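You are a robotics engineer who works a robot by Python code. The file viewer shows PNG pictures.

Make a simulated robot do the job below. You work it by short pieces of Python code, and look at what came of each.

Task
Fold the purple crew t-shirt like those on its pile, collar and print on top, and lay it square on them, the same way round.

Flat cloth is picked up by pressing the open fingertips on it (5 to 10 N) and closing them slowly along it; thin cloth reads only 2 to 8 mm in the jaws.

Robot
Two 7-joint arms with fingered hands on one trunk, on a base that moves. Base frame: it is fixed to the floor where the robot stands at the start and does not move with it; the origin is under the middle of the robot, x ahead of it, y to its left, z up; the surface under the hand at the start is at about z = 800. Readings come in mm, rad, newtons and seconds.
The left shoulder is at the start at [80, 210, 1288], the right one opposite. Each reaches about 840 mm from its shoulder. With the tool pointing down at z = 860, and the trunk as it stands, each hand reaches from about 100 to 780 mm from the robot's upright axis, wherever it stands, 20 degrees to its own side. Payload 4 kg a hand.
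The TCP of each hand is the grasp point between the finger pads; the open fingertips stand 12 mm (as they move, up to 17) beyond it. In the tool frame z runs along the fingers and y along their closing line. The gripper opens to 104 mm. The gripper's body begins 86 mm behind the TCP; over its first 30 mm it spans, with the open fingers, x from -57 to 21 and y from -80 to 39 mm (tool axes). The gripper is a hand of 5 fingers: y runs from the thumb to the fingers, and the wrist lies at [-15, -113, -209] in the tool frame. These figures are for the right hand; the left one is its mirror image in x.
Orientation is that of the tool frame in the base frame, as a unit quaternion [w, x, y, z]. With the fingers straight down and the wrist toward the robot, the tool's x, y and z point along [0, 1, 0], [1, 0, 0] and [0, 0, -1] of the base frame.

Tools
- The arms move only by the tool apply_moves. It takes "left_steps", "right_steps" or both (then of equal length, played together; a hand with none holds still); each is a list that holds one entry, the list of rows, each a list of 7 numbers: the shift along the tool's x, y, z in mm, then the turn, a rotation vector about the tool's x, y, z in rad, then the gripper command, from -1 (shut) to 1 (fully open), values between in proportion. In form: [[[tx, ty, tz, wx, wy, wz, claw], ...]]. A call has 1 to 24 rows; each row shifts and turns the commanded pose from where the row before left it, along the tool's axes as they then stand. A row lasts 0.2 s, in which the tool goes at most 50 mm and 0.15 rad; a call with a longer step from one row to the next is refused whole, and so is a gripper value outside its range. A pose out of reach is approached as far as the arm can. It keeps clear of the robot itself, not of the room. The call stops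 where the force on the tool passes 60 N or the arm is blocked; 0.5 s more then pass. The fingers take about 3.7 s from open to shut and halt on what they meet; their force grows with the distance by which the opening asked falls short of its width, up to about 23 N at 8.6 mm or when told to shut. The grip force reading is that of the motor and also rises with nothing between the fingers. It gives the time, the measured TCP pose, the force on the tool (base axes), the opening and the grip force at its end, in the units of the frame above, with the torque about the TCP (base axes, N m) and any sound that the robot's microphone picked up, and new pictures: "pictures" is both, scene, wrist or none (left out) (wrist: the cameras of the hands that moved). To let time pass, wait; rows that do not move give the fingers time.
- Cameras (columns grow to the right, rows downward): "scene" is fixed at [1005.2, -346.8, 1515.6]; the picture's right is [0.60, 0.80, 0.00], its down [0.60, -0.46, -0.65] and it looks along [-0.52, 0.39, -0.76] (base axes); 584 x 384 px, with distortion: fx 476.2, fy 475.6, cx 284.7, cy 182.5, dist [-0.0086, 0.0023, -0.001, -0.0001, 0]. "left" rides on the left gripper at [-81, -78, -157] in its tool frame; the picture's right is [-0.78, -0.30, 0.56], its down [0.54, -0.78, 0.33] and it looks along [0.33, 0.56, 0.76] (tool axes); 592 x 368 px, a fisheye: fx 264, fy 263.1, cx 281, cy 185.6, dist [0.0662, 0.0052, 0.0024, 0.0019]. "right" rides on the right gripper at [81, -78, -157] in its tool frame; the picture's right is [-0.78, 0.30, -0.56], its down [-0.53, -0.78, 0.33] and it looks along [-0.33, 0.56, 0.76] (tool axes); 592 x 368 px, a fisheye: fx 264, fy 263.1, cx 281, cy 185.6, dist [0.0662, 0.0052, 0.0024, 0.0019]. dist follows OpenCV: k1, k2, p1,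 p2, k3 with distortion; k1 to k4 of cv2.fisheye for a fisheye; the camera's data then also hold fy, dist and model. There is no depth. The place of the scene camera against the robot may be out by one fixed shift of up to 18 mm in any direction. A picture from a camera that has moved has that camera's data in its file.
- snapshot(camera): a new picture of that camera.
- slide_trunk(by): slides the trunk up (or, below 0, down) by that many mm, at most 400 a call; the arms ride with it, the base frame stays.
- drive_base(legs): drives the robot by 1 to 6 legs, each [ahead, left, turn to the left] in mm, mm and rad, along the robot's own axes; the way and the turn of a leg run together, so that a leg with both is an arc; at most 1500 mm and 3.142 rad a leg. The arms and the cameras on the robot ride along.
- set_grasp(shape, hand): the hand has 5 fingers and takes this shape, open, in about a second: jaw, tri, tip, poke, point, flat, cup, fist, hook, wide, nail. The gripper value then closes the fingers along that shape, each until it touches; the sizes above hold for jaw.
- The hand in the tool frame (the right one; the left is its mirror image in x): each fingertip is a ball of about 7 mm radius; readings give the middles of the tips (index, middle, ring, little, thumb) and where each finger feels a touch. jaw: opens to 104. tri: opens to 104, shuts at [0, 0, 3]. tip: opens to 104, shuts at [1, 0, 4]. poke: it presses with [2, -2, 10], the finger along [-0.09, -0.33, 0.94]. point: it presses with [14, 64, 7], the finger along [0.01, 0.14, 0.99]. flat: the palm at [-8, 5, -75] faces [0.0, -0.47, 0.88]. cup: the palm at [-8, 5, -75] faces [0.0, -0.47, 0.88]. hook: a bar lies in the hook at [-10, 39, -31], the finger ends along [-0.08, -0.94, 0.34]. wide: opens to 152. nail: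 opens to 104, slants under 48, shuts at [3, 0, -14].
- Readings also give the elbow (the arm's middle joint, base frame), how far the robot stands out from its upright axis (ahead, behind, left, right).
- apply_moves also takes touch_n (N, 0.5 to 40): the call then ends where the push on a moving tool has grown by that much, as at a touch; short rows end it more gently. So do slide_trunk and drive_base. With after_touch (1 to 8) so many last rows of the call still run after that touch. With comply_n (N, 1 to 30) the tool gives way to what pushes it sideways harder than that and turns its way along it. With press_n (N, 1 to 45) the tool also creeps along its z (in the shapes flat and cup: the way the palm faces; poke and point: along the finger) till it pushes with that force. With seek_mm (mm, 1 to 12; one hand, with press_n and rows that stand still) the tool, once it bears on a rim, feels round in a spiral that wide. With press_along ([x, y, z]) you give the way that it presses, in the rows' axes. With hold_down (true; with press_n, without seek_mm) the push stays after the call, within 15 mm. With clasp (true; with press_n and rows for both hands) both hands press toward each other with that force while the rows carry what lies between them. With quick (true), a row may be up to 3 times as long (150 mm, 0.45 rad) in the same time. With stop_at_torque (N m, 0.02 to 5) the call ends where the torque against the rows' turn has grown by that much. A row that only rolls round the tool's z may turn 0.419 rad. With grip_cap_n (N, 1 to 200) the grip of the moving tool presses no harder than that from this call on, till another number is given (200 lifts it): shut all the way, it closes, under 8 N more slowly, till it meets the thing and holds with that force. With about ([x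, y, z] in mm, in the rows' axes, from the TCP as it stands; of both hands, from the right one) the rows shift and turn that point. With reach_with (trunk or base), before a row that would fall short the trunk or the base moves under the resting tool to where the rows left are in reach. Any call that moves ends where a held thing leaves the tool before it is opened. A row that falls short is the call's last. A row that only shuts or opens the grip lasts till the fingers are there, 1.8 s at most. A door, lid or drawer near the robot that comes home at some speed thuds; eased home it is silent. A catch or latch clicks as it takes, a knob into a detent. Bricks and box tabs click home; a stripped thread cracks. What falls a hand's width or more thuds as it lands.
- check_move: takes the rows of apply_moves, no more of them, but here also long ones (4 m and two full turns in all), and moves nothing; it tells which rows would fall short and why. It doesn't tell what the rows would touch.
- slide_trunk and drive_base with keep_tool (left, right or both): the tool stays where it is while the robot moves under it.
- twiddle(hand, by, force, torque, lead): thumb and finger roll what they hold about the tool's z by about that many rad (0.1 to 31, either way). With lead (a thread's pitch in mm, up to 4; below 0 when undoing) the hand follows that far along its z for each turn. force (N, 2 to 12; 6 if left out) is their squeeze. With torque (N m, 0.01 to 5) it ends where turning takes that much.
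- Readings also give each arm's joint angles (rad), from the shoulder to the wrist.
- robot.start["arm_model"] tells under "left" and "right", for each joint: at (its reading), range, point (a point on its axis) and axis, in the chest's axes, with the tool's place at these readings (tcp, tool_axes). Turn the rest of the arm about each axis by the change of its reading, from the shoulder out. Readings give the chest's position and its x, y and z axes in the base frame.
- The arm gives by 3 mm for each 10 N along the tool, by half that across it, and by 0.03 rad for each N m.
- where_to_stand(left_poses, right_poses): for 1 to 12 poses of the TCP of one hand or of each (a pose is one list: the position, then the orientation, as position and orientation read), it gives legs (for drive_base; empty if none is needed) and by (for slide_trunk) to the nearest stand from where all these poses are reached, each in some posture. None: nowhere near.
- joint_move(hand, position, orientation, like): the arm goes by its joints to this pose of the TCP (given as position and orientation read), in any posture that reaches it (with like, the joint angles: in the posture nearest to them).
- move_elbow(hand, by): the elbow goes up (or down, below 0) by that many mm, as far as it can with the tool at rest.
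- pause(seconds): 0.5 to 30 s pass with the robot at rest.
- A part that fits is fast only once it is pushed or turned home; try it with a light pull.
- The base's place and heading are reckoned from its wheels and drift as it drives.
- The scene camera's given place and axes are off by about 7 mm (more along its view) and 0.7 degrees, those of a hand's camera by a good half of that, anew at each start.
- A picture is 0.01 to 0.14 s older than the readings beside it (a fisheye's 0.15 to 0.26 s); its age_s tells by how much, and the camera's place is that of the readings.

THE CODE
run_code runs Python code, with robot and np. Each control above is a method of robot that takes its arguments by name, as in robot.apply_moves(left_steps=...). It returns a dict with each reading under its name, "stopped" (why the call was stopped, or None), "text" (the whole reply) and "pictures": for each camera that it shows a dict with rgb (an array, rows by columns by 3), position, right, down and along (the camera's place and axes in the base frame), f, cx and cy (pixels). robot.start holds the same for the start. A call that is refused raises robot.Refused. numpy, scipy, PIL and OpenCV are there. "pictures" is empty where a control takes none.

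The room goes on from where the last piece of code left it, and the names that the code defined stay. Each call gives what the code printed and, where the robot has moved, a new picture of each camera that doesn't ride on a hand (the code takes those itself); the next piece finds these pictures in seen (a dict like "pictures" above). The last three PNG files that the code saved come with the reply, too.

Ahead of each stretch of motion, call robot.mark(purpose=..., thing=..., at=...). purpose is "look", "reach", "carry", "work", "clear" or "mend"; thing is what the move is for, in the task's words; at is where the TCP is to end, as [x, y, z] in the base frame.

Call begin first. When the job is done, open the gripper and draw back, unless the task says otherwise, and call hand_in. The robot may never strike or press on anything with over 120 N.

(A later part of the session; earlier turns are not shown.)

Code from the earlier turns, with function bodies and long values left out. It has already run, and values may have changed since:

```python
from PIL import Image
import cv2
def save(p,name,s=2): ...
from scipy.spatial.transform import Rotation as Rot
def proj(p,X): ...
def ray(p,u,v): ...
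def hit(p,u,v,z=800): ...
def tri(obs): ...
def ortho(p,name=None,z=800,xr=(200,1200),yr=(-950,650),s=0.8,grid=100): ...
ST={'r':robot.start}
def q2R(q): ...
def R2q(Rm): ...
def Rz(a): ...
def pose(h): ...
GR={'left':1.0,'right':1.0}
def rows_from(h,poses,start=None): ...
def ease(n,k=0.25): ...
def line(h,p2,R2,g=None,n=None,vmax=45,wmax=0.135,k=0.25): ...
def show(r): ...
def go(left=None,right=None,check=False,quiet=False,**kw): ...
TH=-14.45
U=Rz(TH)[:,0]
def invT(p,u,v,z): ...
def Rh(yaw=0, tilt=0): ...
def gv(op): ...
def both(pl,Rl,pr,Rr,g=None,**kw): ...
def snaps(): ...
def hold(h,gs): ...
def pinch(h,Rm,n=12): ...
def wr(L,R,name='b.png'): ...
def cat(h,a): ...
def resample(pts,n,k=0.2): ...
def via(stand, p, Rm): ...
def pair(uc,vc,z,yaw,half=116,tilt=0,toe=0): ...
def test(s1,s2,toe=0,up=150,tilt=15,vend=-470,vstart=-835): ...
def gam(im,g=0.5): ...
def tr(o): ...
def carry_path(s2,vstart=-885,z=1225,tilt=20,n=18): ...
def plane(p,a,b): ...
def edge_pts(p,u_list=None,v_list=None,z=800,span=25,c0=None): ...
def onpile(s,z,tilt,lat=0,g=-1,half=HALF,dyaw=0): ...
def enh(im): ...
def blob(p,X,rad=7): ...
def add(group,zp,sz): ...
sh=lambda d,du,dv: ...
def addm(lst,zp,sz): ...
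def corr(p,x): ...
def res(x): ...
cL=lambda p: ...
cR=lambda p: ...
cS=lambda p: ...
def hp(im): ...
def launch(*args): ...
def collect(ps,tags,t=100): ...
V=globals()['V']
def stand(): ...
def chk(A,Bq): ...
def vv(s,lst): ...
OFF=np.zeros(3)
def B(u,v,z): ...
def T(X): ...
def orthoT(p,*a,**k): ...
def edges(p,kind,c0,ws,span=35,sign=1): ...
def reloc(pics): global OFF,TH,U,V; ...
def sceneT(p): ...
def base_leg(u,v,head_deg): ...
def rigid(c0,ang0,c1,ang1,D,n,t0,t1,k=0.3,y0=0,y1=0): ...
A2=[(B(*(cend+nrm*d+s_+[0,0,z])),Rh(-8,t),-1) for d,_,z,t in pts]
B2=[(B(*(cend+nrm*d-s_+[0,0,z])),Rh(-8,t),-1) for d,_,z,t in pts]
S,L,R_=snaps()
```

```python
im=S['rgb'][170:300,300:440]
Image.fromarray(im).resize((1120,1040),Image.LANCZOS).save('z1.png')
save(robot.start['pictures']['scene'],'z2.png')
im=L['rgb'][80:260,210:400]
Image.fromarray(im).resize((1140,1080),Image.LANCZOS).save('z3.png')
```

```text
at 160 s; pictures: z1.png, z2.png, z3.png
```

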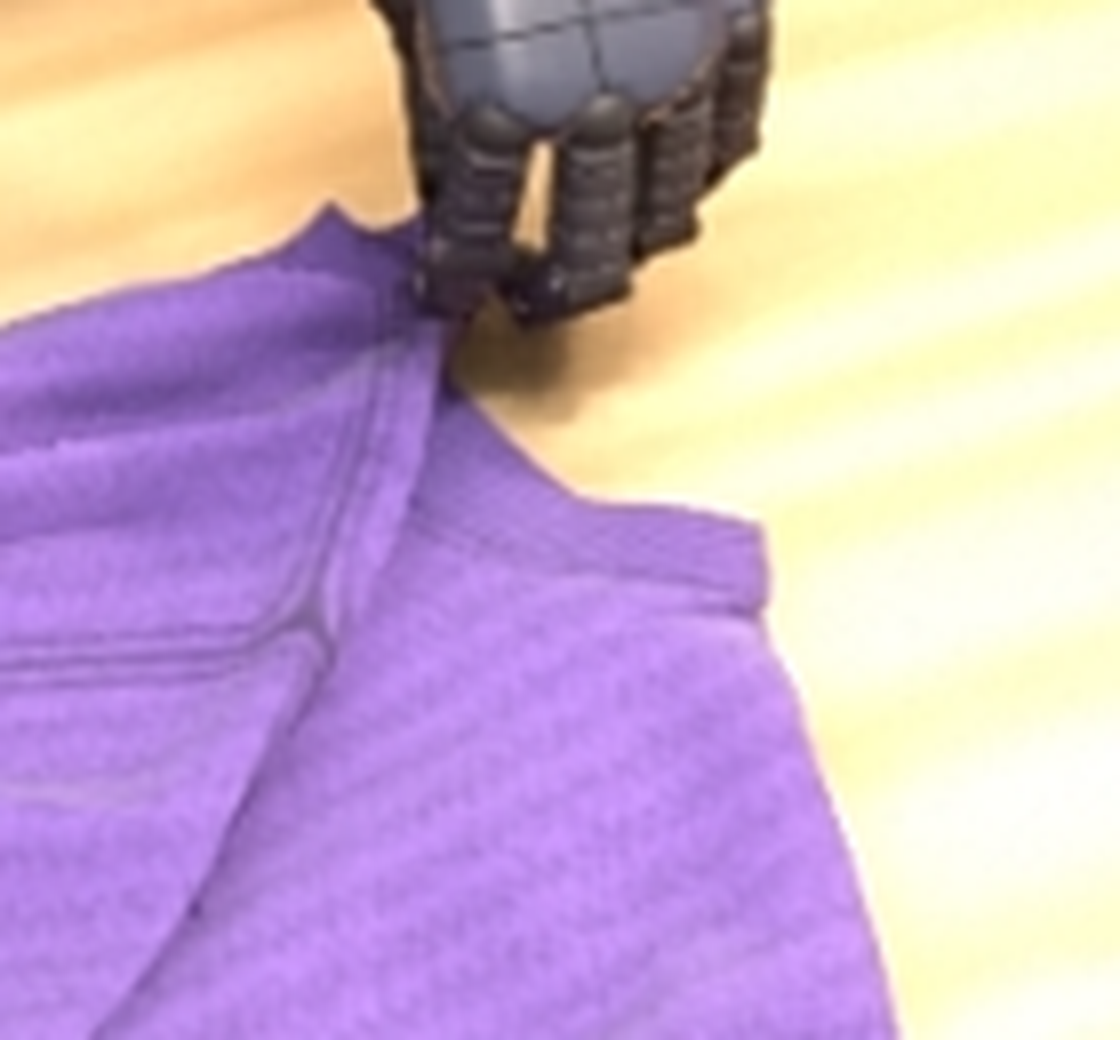

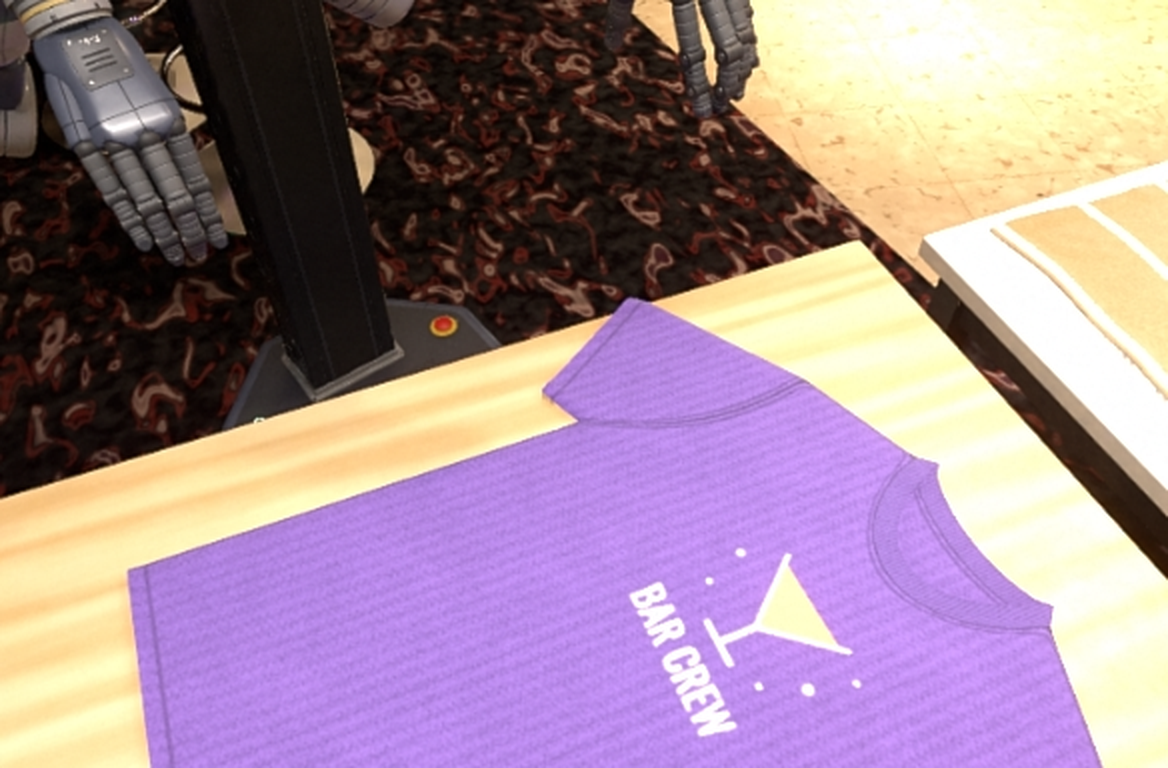

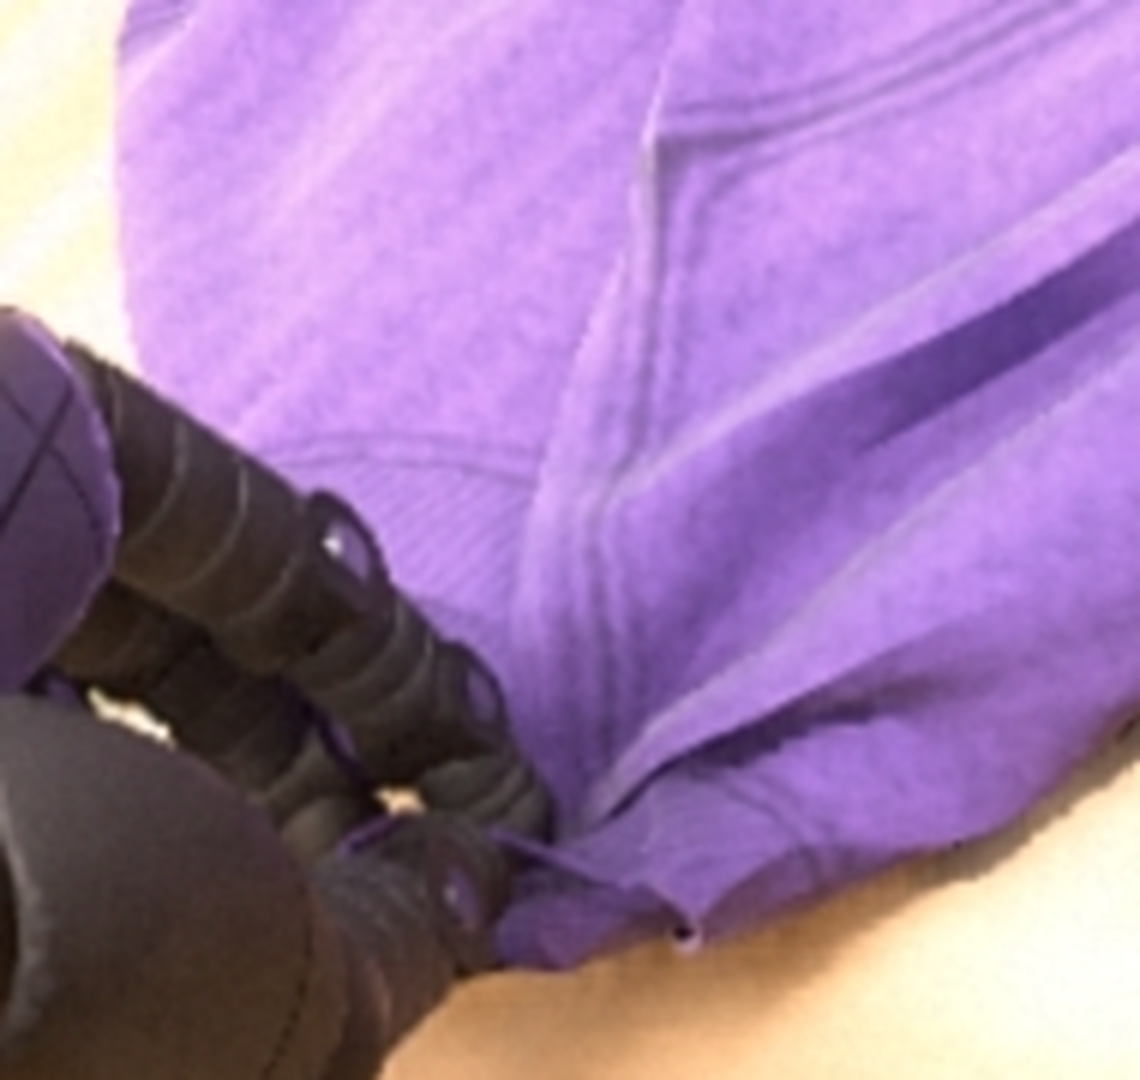

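```python
def release_path(h,tgt,Rt,op=56,nrel=7,rise=45,n=12,mid=None):
    p,Rm=pose(h); out=[]
    zs=[0,1,4,10,19,31,45]; ops=np.linspace(16,op,nrel)
    for z,o in zip(zs,ops): out.append((p+[0,0,z*rise/45],Rm,gv(o)))
    p1=out[-1][0]; c=np.array([p1[0],p1[1],max(tgt[2],p1[2])+25]) if mid is None else mid
    w=Rot.from_matrix(Rm.T@Rt).as_rotvec()
    t=np.linspace(0,1,60)[:,None]; bez=(1-t)**2*p1+2*t*(1-t)*c+t**2*tgt
    d=np.r_[0,np.cumsum(np.linalg.norm(np.diff(bez,axis=0),axis=1))]
    tt=(np.arange(n)+0.5)/n; v=np.minimum(1,np.minimum(0.45+tt/0.3,(1-tt)/0.25)); s=np.cumsum(v)/v.sum()
    for f in s:
        q=np.array([np.interp(f*d[-1],d,bez[:,i]) for i in range(3)])
        out.append((q,Rm@Rot.from_rotvec(w*f).as_matrix(),gv(op)))
    return out
A=release_path('left',B(750,243,915),Rh(0,1.5),n=12)
Bq=release_path('right',B(830,-342,915),Rh(0,1.5),n=12)
print(max(np.linalg.norm(a[0]-b[0]) for a,b in zip(Bq[1:],Bq[:-1])))
if chk(A,Bq):
    robot.mark(purpose='mend',thing='purple crew t-shirt',at=list(map(float,A[-1][0])))
    r=go(A,Bq)
    S,L,R_=snaps(); wr(L,R_)
    a=orthoT(cL(L),'o1.png',z=803,ur=(450,1150),vr=(-100,450),s=1.5,grid=50)
    b=orthoT(cR(R_),'o2.png',z=803,ur=(450,1150),vr=(-560,0),s=1.5,grid=50)
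```

```text
37.759611325047466
every row is in reach
t 165.0 stopped None
  left [781.0, 65.1, 915.2] F [1.3, 0.6, 0.1] open 56.0 grip 0.1 elbow [538.0, -131.0, 1248.0]
  right [725.3, -523.3, 916.3] F [-2.8, 2.3, 0.4] open 54.2 grip 0.0 elbow [333.0, -381.0, 1142.0]
at 165 s; pictures: scene, b.png, o1.png, o2.png
```

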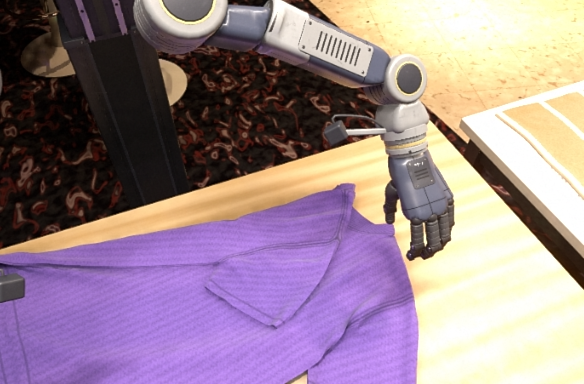

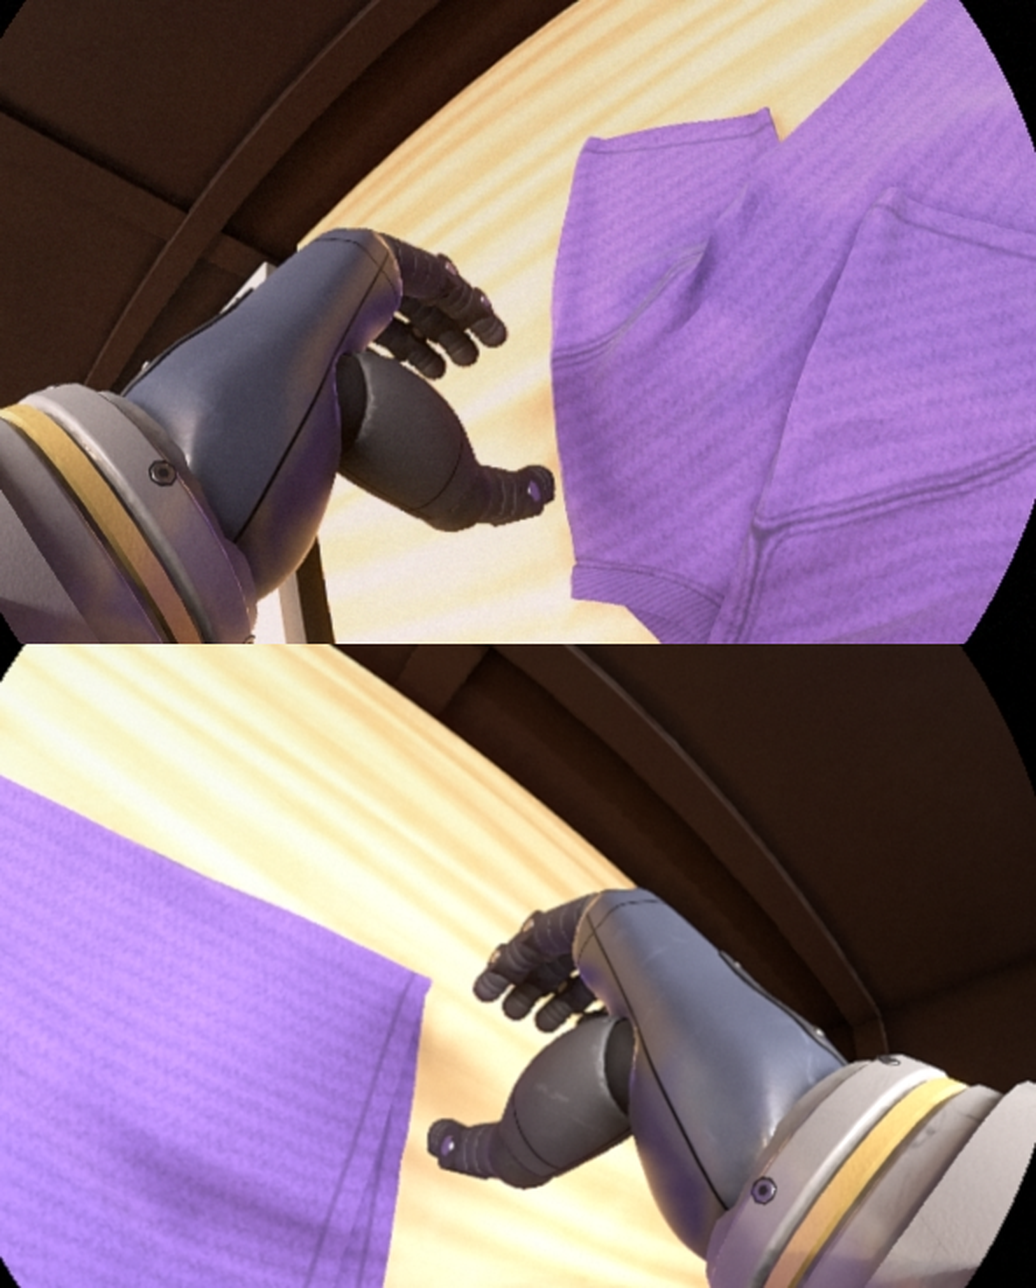

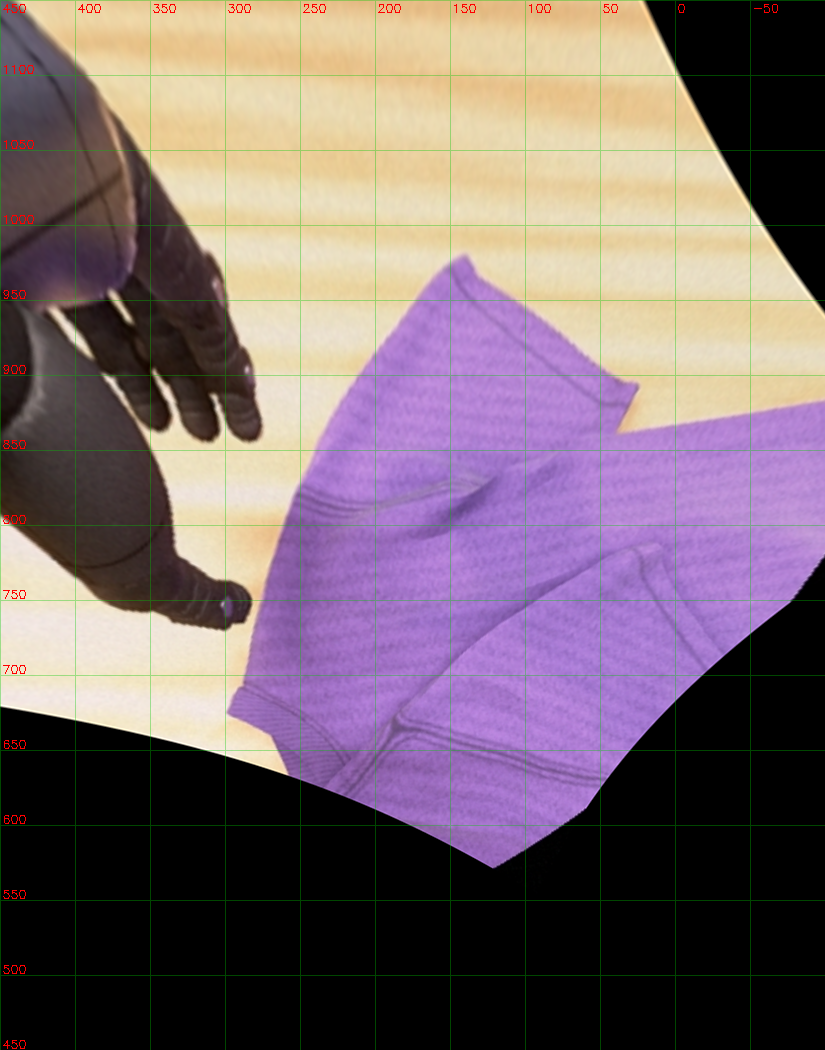

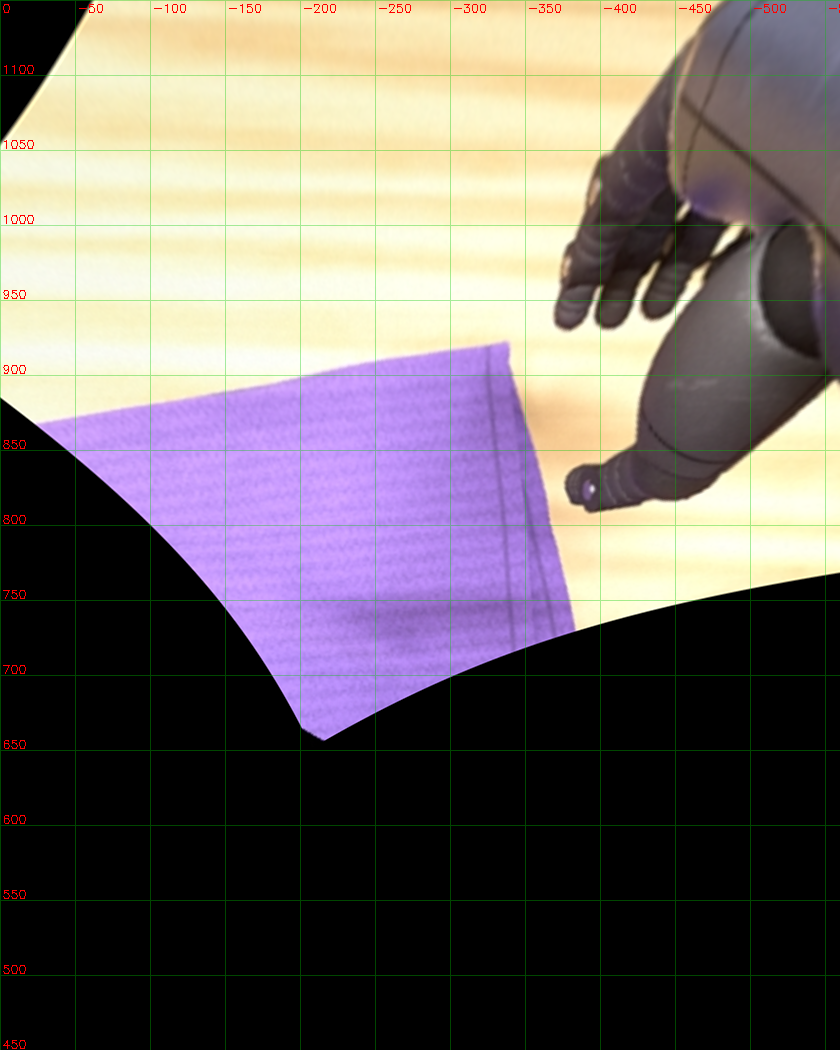

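```python
a=orthoT(sceneT(S),'o1.png',z=803,ur=(450,1000),vr=(-400,400),s=1.5,grid=50)
Image.fromarray(L['rgb'][40:368,280:480]).resize((800,1312),Image.LANCZOS).save('z1.png')
print(T(cL(L)['position']),T(sceneT(S)['position']))
```

```text
[ 669.57350305  164.03831241 1066.37836212] [1072.76270903  -79.32542781 1526.23826151]
at 165 s; pictures: o1.png, z1.png
```

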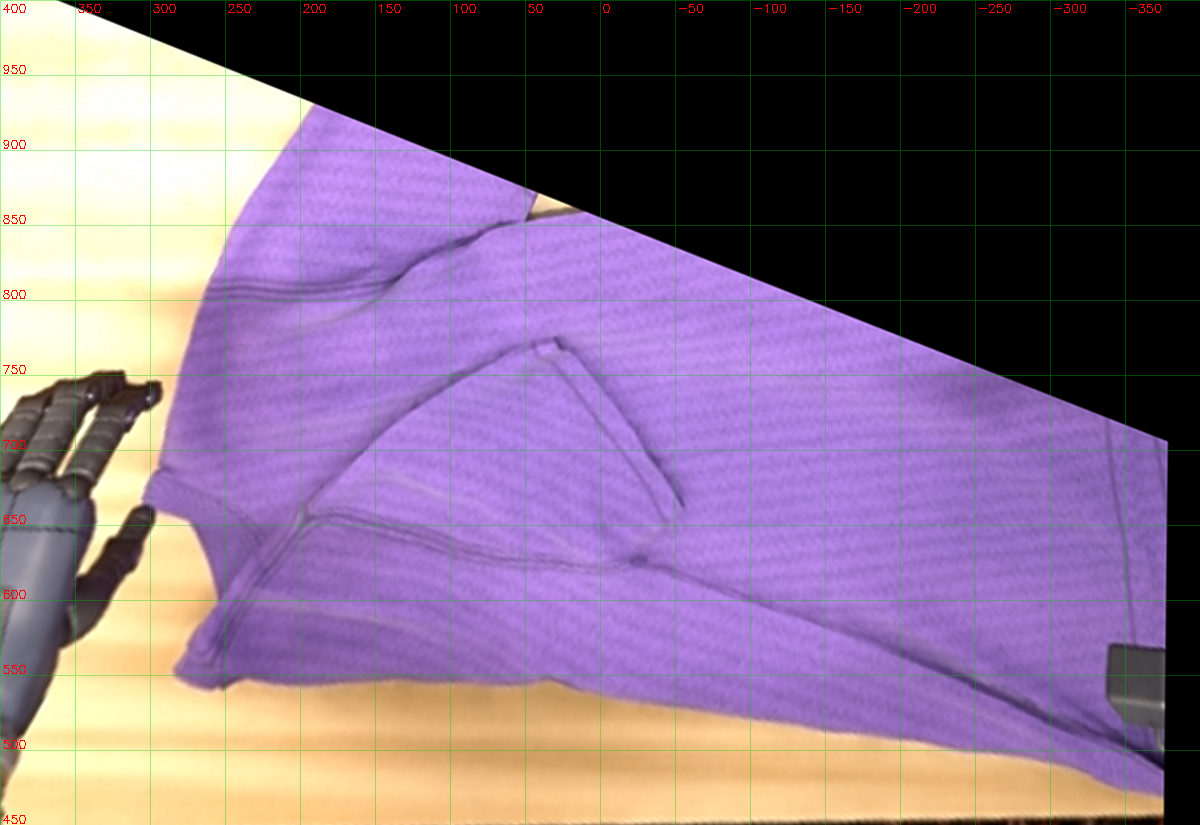

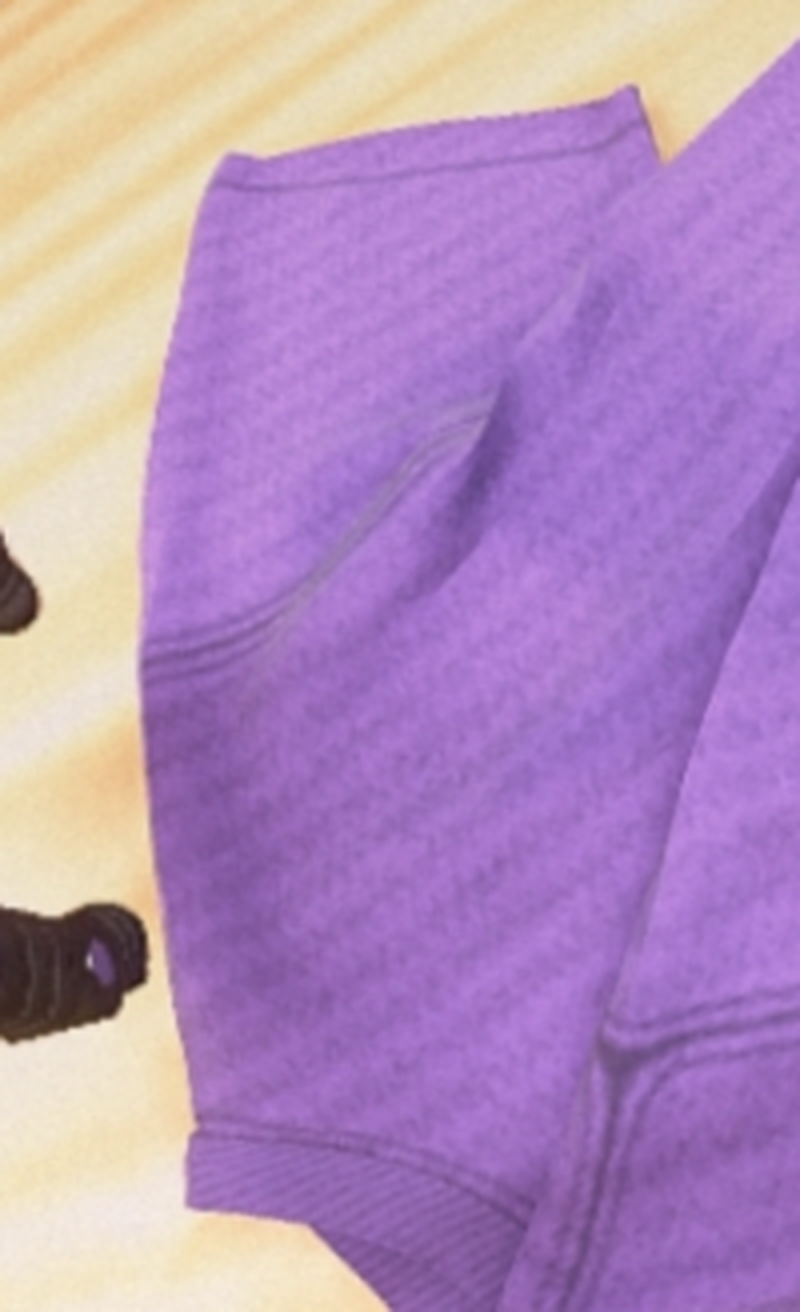

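```python
RL=Rh(4,1.5); RR=Rh(8,1.5)
A,Bq=both(B(743,243,822),RL,B(811,-325,821),RR,g=gv(56),n=5)
if chk(A,Bq):
    robot.mark(purpose='mend',thing='purple crew t-shirt',at=list(map(float,B(743,243,813))))
    r=go(A,Bq)
    r=go(hold('left',[GR['left']]*6),hold('right',[GR['right']]*6),press_n=7)
    print(T(pose('left')[0]),T(pose('right')[0]))
    r=go(pinch('left',RL,10),pinch('right',RR,10),press_n=7)
    print(T(pose('left')[0]),T(pose('right')[0]))
    S,L,R_=snaps(); wr(L,R_)
```

```text
every row is in reach
t 166.7 stopped None
  left [772.7, 66.3, 821.2] F [0.4, -1.5, 0.9] open 56.0 grip 0.1 elbow [529.0, -94.0, 1215.0]
  right [710.0, -501.2, 820.5] F [1.0, 4.4, 1.3] open 54.2 grip 0.1 elbow [339.0, -386.0, 1144.0]
t 168.4 stopped None
  left [772.3, 66.6, 814.1] F [1.2, -2.5, 3.6] open 55.6 grip 0.0 elbow [529.0, -89.0, 1212.0]
  right [711.0, -501.8, 814.1] F [-0.4, 3.4, 5.7] open 54.9 grip 0.0 elbow [344.0, -388.0, 1145.0]
[741.90355352 242.25603294 814.1       ] [ 811.57016499 -325.17926138  814.1       ]
t 173.9 stopped None
  left [772.7, 67.2, 812.1] F [1.2, -1.3, 6.9] open 11.5 grip 23.0 elbow [524.0, -88.0, 1209.0]
  right [713.1, -501.9, 812.0] F [-0.5, 2.1, 7.4] open 11.2 grip 23.3 elbow [347.0, -390.0, 1146.0]
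[742.15650738 242.93132128 812.1       ] [ 813.63781664 -324.79871353  812.        ]
at 174 s; pictures: scene, b.png
```

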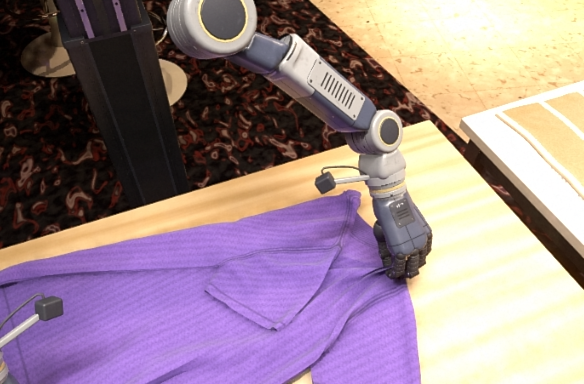

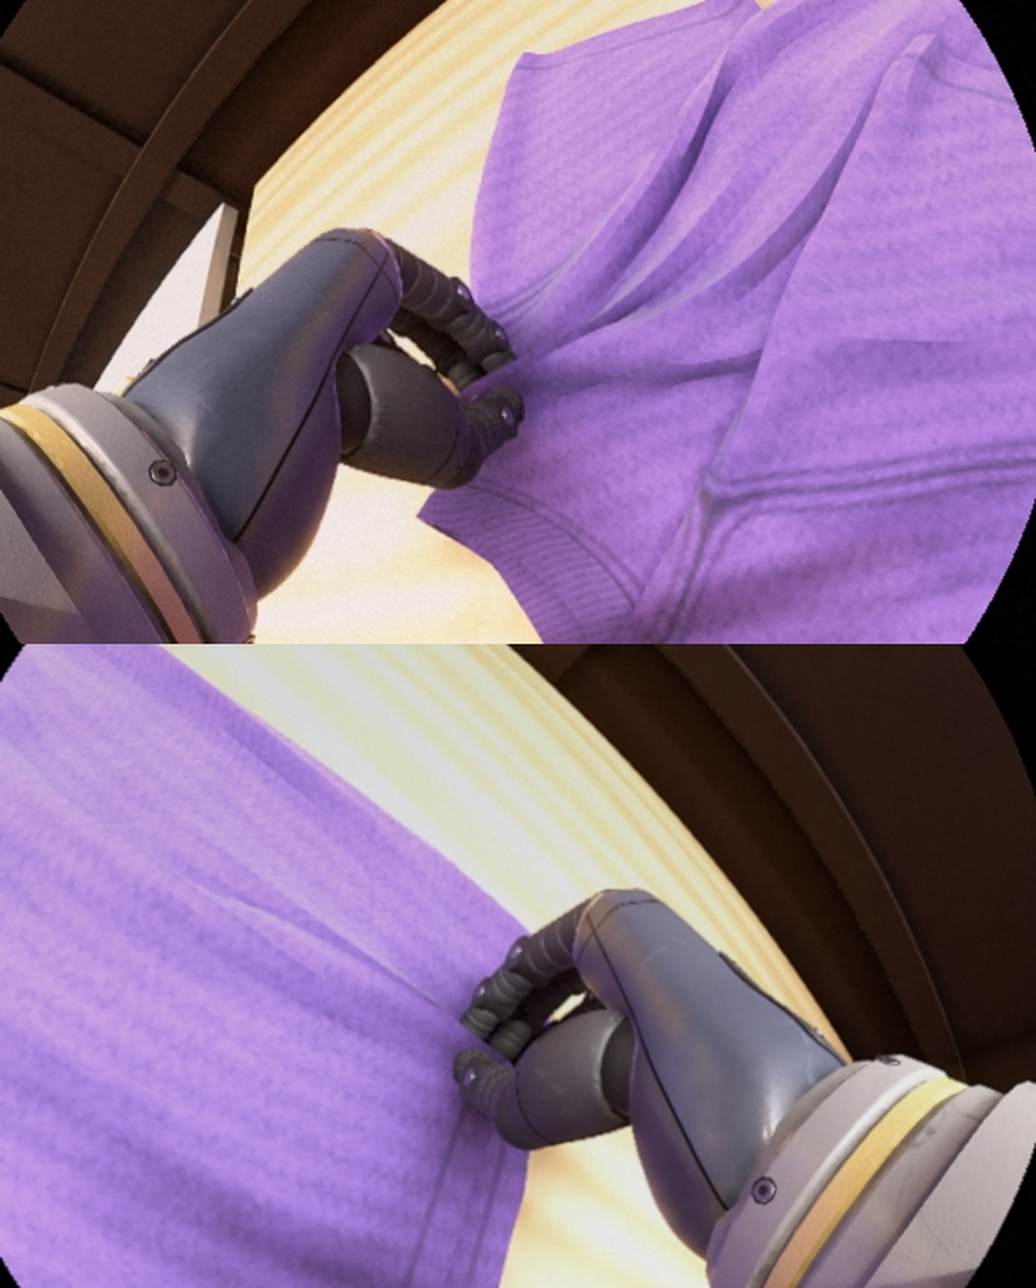

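```python
pl=T(pose('left')[0]); pr=T(pose('right')[0])
def pairpath(pts,n,k=0.25):
    # pts rows: uc,vc,z,angle,D,yawL,yawR,tilt
    P=resample(pts,n,k); A=[];Bq=[]
    for uc,vc,z,an,D,yl,yr,t in P:
        s_=np.array([-np.sin(np.radians(an)),np.cos(np.radians(an))])*D/2
        A.append((B(uc+s_[0],vc+s_[1],z),Rh(yl,t),-1)); Bq.append((B(uc-s_[0],vc-s_[1],z),Rh(yr,t),-1))
    return A,Bq
c=(pl+pr)/2; d=pl-pr; D0=np.linalg.norm(d); an0=np.degrees(np.arctan2(-d[0],d[1])); print(c,D0,an0)
f=np.linspace(0,1,40)
def sm(x): x=np.clip(x,0,1); return x*x*(3-2*x)
pts=np.stack([c[0]+(1005-c[0])*f**2.2, c[1]+(-35-c[1])*f, c[2]+(1348-c[2])*(1-(1-f)**1.35), an0*(1-sm(f)), D0+(586-D0)*sm(f*2.5), 4*(1-f), 8*(1-f), 1.5+(22-1.5)*f],1)
A,Bq=pairpath(pts,20)
print(max(np.linalg.norm(a[0]-b[0]) for a,b in zip(Bq[1:],Bq[:-1])))
ok=chk(A,Bq)
LIFT=(A,Bq)
# lay-down, checked from here as long rows
def laydown(u0,z0,uend,zend,vc,D,t0,t1,n=24,a=22):
    hs=np.linspace(z0-813-18,zend-813,60); us=uend+cat(hs,a)-cat(hs[-1],a)
    us=np.r_[u0,us]; zs=np.r_[z0,hs+813]; g=np.linspace(0,1,len(us))
    return pairpath(np.stack([us,vc+0*g,zs,0*g,D+0*g,0*g,0*g,t0+(t1-t0)*g],1),n,0.15)
A2,B2=laydown(1005,1348,490,824,-35,586,22,8)
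print([tuple(np.round(T(a[0]))[[0,2]]) for a in A2])
chk(A[::3]+[A[-1]]+A2[1::2],Bq[::3]+[Bq[-1]]+B2[1::2])
```

```text
[777.89716201 -40.93369612 812.05      ] 572.2123556862434 7.176190694995284
40.897034843068724
every row is in reach
[(np.float64(1000.0), np.float64(1347.0)), (np.float64(985.0), np.float64(1343.0)), (np.float64(961.0), np.float64(1336.0)), (np.float64(930.0), np.float64(1321.0)), (np.float64(905.0), np.float64(1294.0)), (np.float64(880.0), np.float64(1268.0)), (np.float64(855.0), np.float64(1241.0)), (np.float64(830.0), np.float64(1215.0)), (np.float64(805.0), np.float64(1188.0)), (np.float64(780.0), np.float64(1162.0)), (np.float64(755.0), np.float64(1135.0)), (np.float64(730.0), np.float64(1109.0)), (np.float64(705.0), np.float64(1082.0)), (np.float64(680.0), np.float64(1055.0)), (np.float64(655.0), np.float64(1028.0)), (np.float64(631.0), np.float64(1001.0)), (np.float64(607.0), np.float64(974.0)), (np.float64(583.0), np.float64(947.0)), (np.float64(559.0), np.float64(919.0)), (np.float64(536.0), np.float64(891.0)), (np.float64(514.0), np.float64(863.0)), (np.float64(500.0), np.float64(842.0)), (np.float64(492.0), np.float64(829.0)), (np.float64(490.0), np.float64(824.0))]
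every row is in reach
at 174 s; pictures: scene
```

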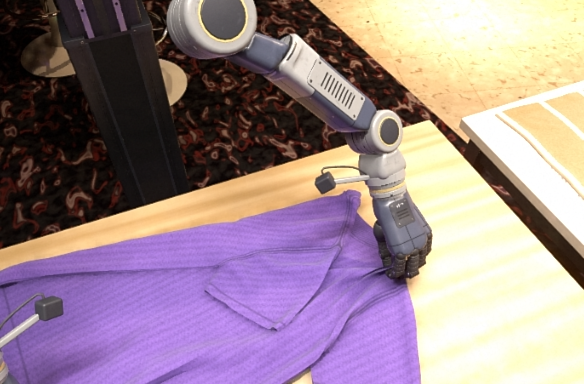

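```python
A,Bq=LIFT
robot.mark(purpose='mend',thing='purple crew t-shirt',at=list(map(float,A[-1][0])))
r=go(A,Bq)
S,L,R_=snaps(); wr(L,R_); save(S,'s.png')
print(T(pose('left')[0]),T(pose('right')[0]))
```

```text
t 178.9 stopped None
  left [1033.8, 21.9, 1344.2] F [0.9, -1.5, 0.6] open 8.0 grip 22.9 elbow [634.0, -120.0, 1440.0]
  right [900.4, -549.0, 1342.5] F [-0.5, 2.7, -0.3] open 5.9 grip 23.0 elbow [528.0, -432.0, 1274.0]
[1006.71441441  258.24190032 1344.2       ] [1006.74197688 -328.03650559 1342.5       ]
at 179 s; pictures: scene, b.png, s.png
```

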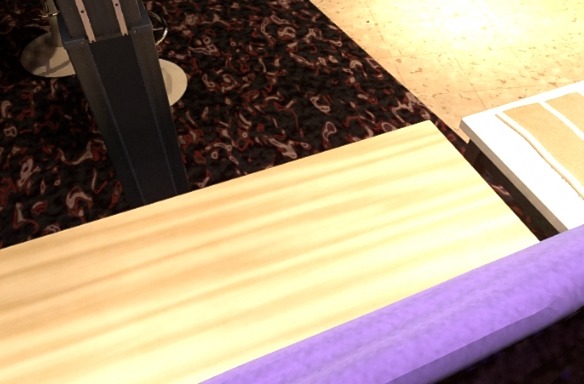

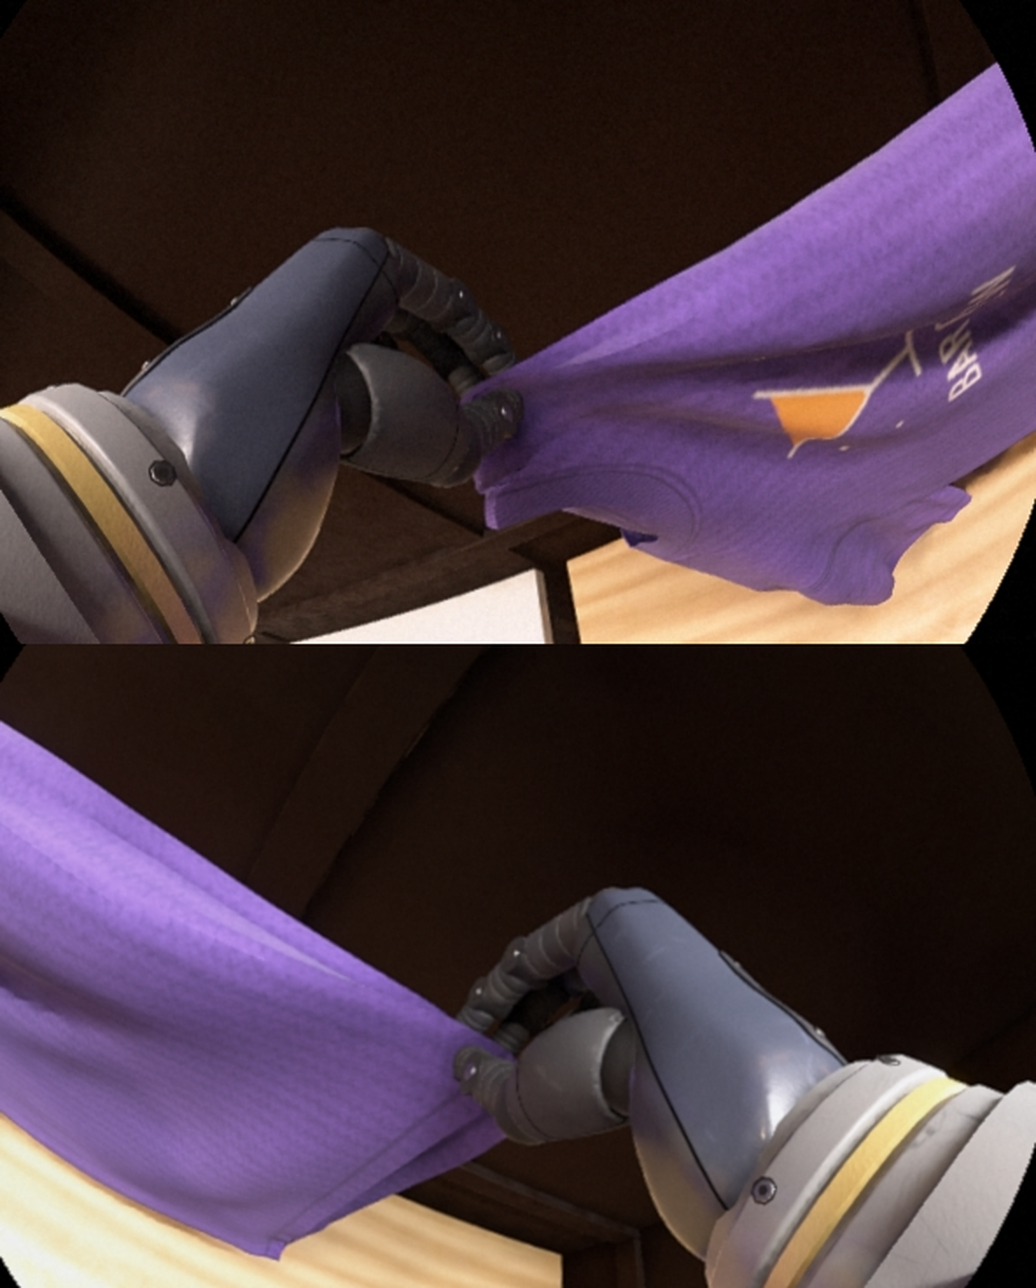

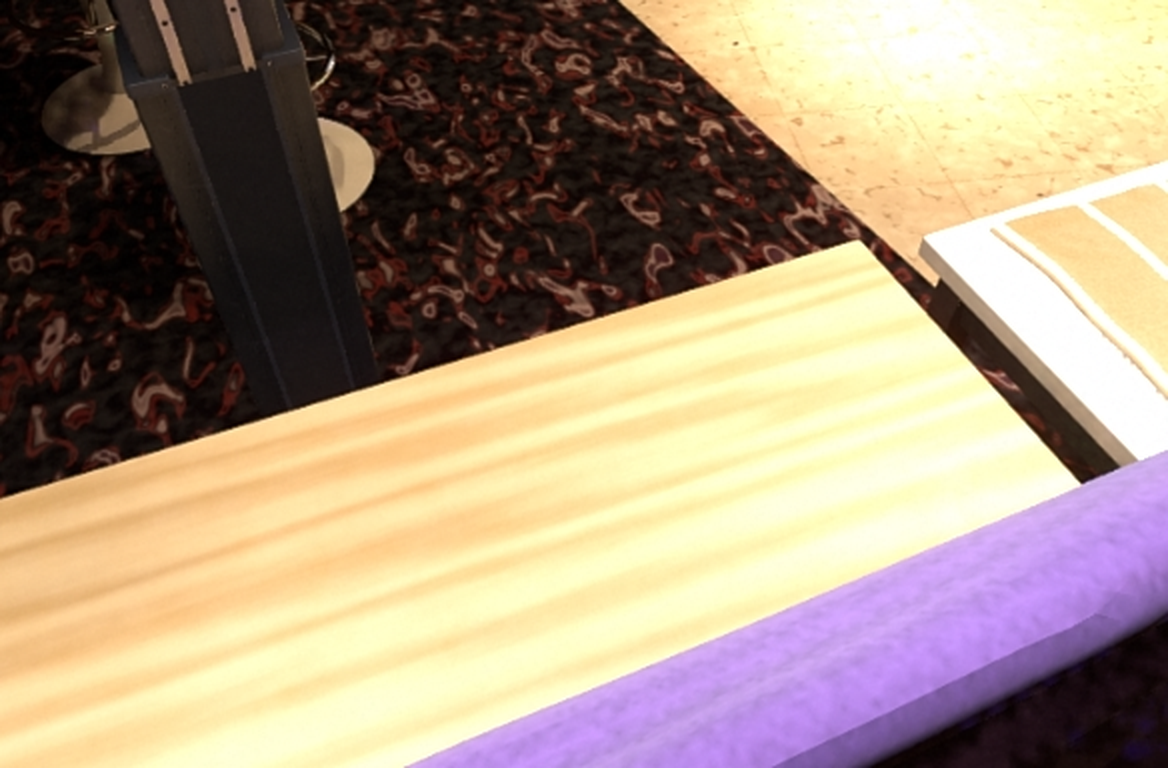

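```python
def orthoV(p,u0,vr=(-450,400),zr=(780,1400),s=1.0):
    zs=np.arange(zr[1],zr[0],-1/s); vs=np.arange(vr[1],vr[0],-1/s)
    Z,Vv=np.meshgrid(zs,vs,indexing='ij')
    X=u0*U+Vv[...,None]*V+Z[...,None]*np.array([0,0,1.])+OFF
    uv=proj(p,X).astype(np.float32)
    im=np.ascontiguousarray(cv2.remap(p['rgb'],uv[...,0],uv[...,1],cv2.INTER_CUBIC)); im=gam(im,0.7)
    for z in range(800,1401,100):
        r=int((zr[1]-z)*s); cv2.line(im,(0,r),(im.shape[1],r),(0,160,0),1); cv2.putText(im,str(z),(2,r-2),0,0.4,(255,255,0),1)
    for v in range(-400,401,100):
        c=int((vr[1]-v)*s); cv2.line(im,(c,0),(c,im.shape[0]),(0,160,0),1); cv2.putText(im,str(v),(c+2,12),0,0.4,(255,255,0),1)
    return im
print(T(cL(L)['position']),T(cR(R_)['position']))
Image.fromarray(np.vstack([orthoV(cL(L),1007),orthoV(cR(R_),1007)])).save('o1.png')
Image.fromarray(gam(L['rgb'][200:368,260:592],0.7)).resize((1328,672),Image.LANCZOS).save('z1.png')
```

```text
[ 878.78748386  179.03816713 1458.10576435] [ 882.49945832 -249.66644641 1457.56592946]
at 179 s; pictures: o1.png, z1.png
```

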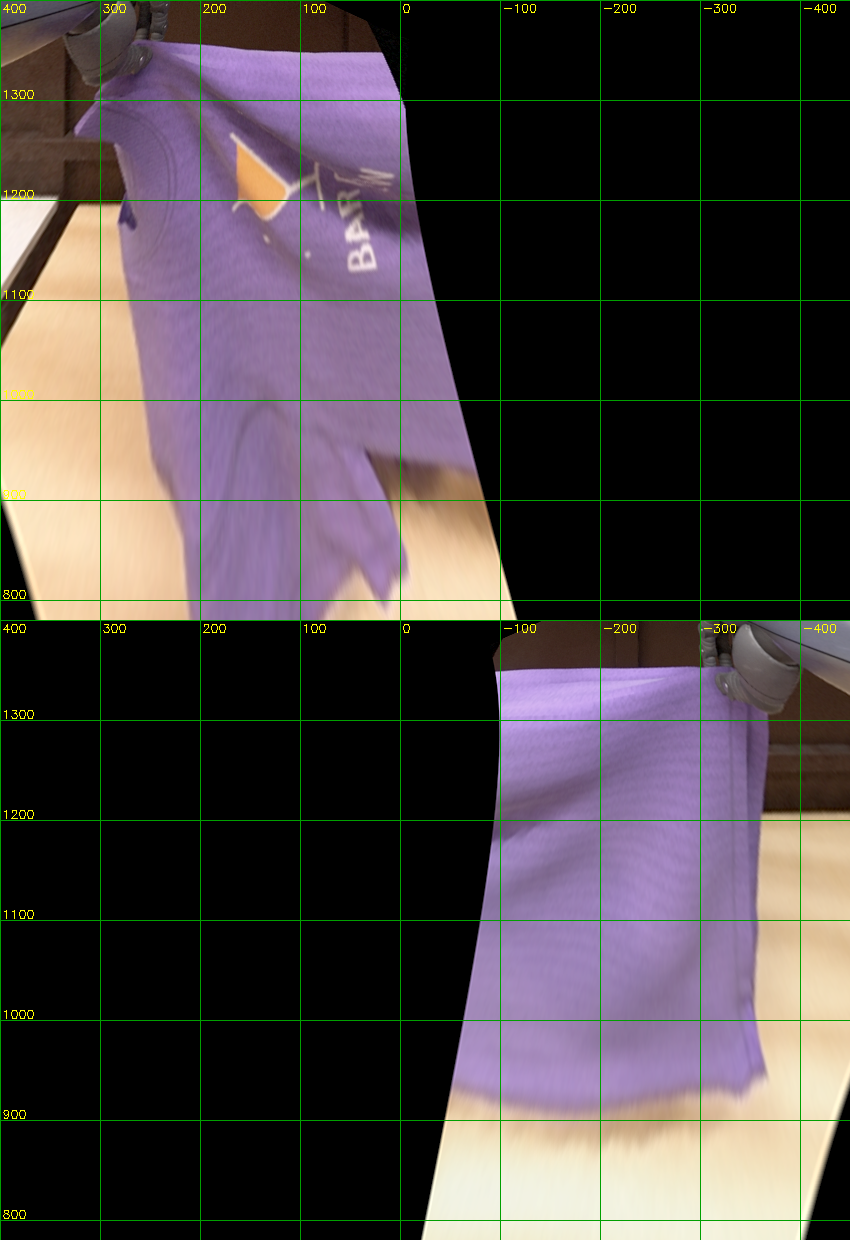

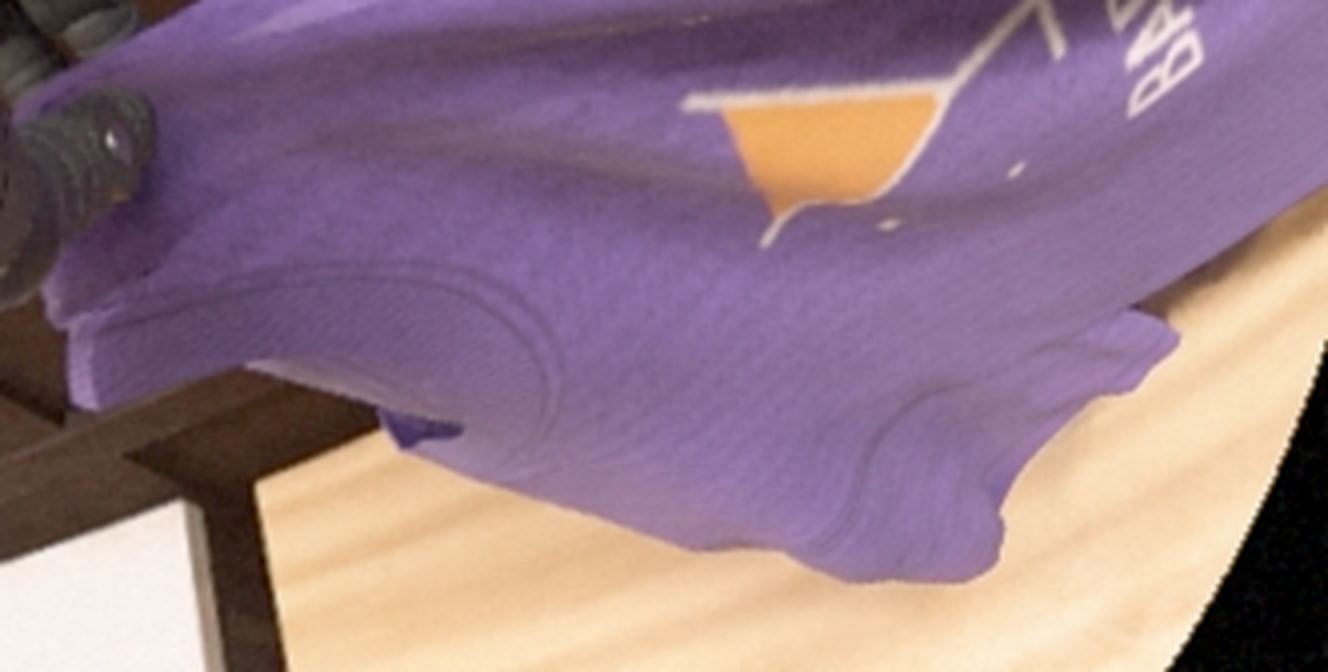

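```python
from scipy.interpolate import PchipInterpolator
way=np.array([[1007,1344,586,22],[1040,1362,590,27],[1062,1364,593,30],[1058,1352,593,30],[1030,1334,593,29],[900,1223,593,25],[700,1027,593,17],[520,850,591,9],[488,824,590,8]],float)
tt=np.r_[0,np.cumsum(np.linalg.norm(np.diff(way[:,:2],axis=0),axis=1))]
W=PchipInterpolator(tt,way)(np.linspace(0,tt[-1],200))
pts=np.stack([W[:,0],-35+0*W[:,0],W[:,1],0*W[:,0],W[:,2],0*W[:,0],0*W[:,0],W[:,3]],1)
A,Bq=pairpath(pts,24,0.13)
print([tuple(map(int,np.round(T(a[0]))[[0,2]])) for a in A]); print(max(np.linalg.norm(a[0]-b[0]) for a,b in zip(Bq[1:],Bq[:-1])))
if chk(A,Bq):
    robot.mark(purpose='mend',thing='purple crew t-shirt',at=list(map(float,A[-1][0])))
    r=go(A,Bq)
    S,L,R_=snaps(); wr(L,R_); save(S,'s.png')
    print(T(pose('left')[0]),T(pose('right')[0]))
    a=orthoT(sceneT(S),'o1.png',z=805,ur=(400,1050),vr=(-400,400),s=1.4,grid=50)
```

```text
[(1012, 1348), (1029, 1359), (1061, 1364), (1036, 1338), (1003, 1314), (972, 1288), (941, 1261), (911, 1233), (881, 1205), (851, 1177), (822, 1149), (793, 1120), (765, 1091), (736, 1062), (707, 1034), (678, 1005), (649, 976), (621, 947), (592, 918), (563, 889), (533, 862), (508, 840), (493, 828), (488, 824)]
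40.76244399477233
every row is in reach
t 186.0 stopped None
  left [528.5, 141.8, 825.5] F [0.2, -0.5, 0.3] open 8.0 grip 23.1 elbow [521.0, -24.0, 1183.0]
  right [395.1, -431.4, 823.8] F [-1.5, 2.7, 1.1] open 5.6 grip 23.1 elbow [59.0, -389.0, 1239.0]
[487.38694928 259.99802171 825.5       ] [ 487.93795203 -328.52002932  823.8       ]
at 186 s; pictures: scene, b.png, s.png, o1.png
```

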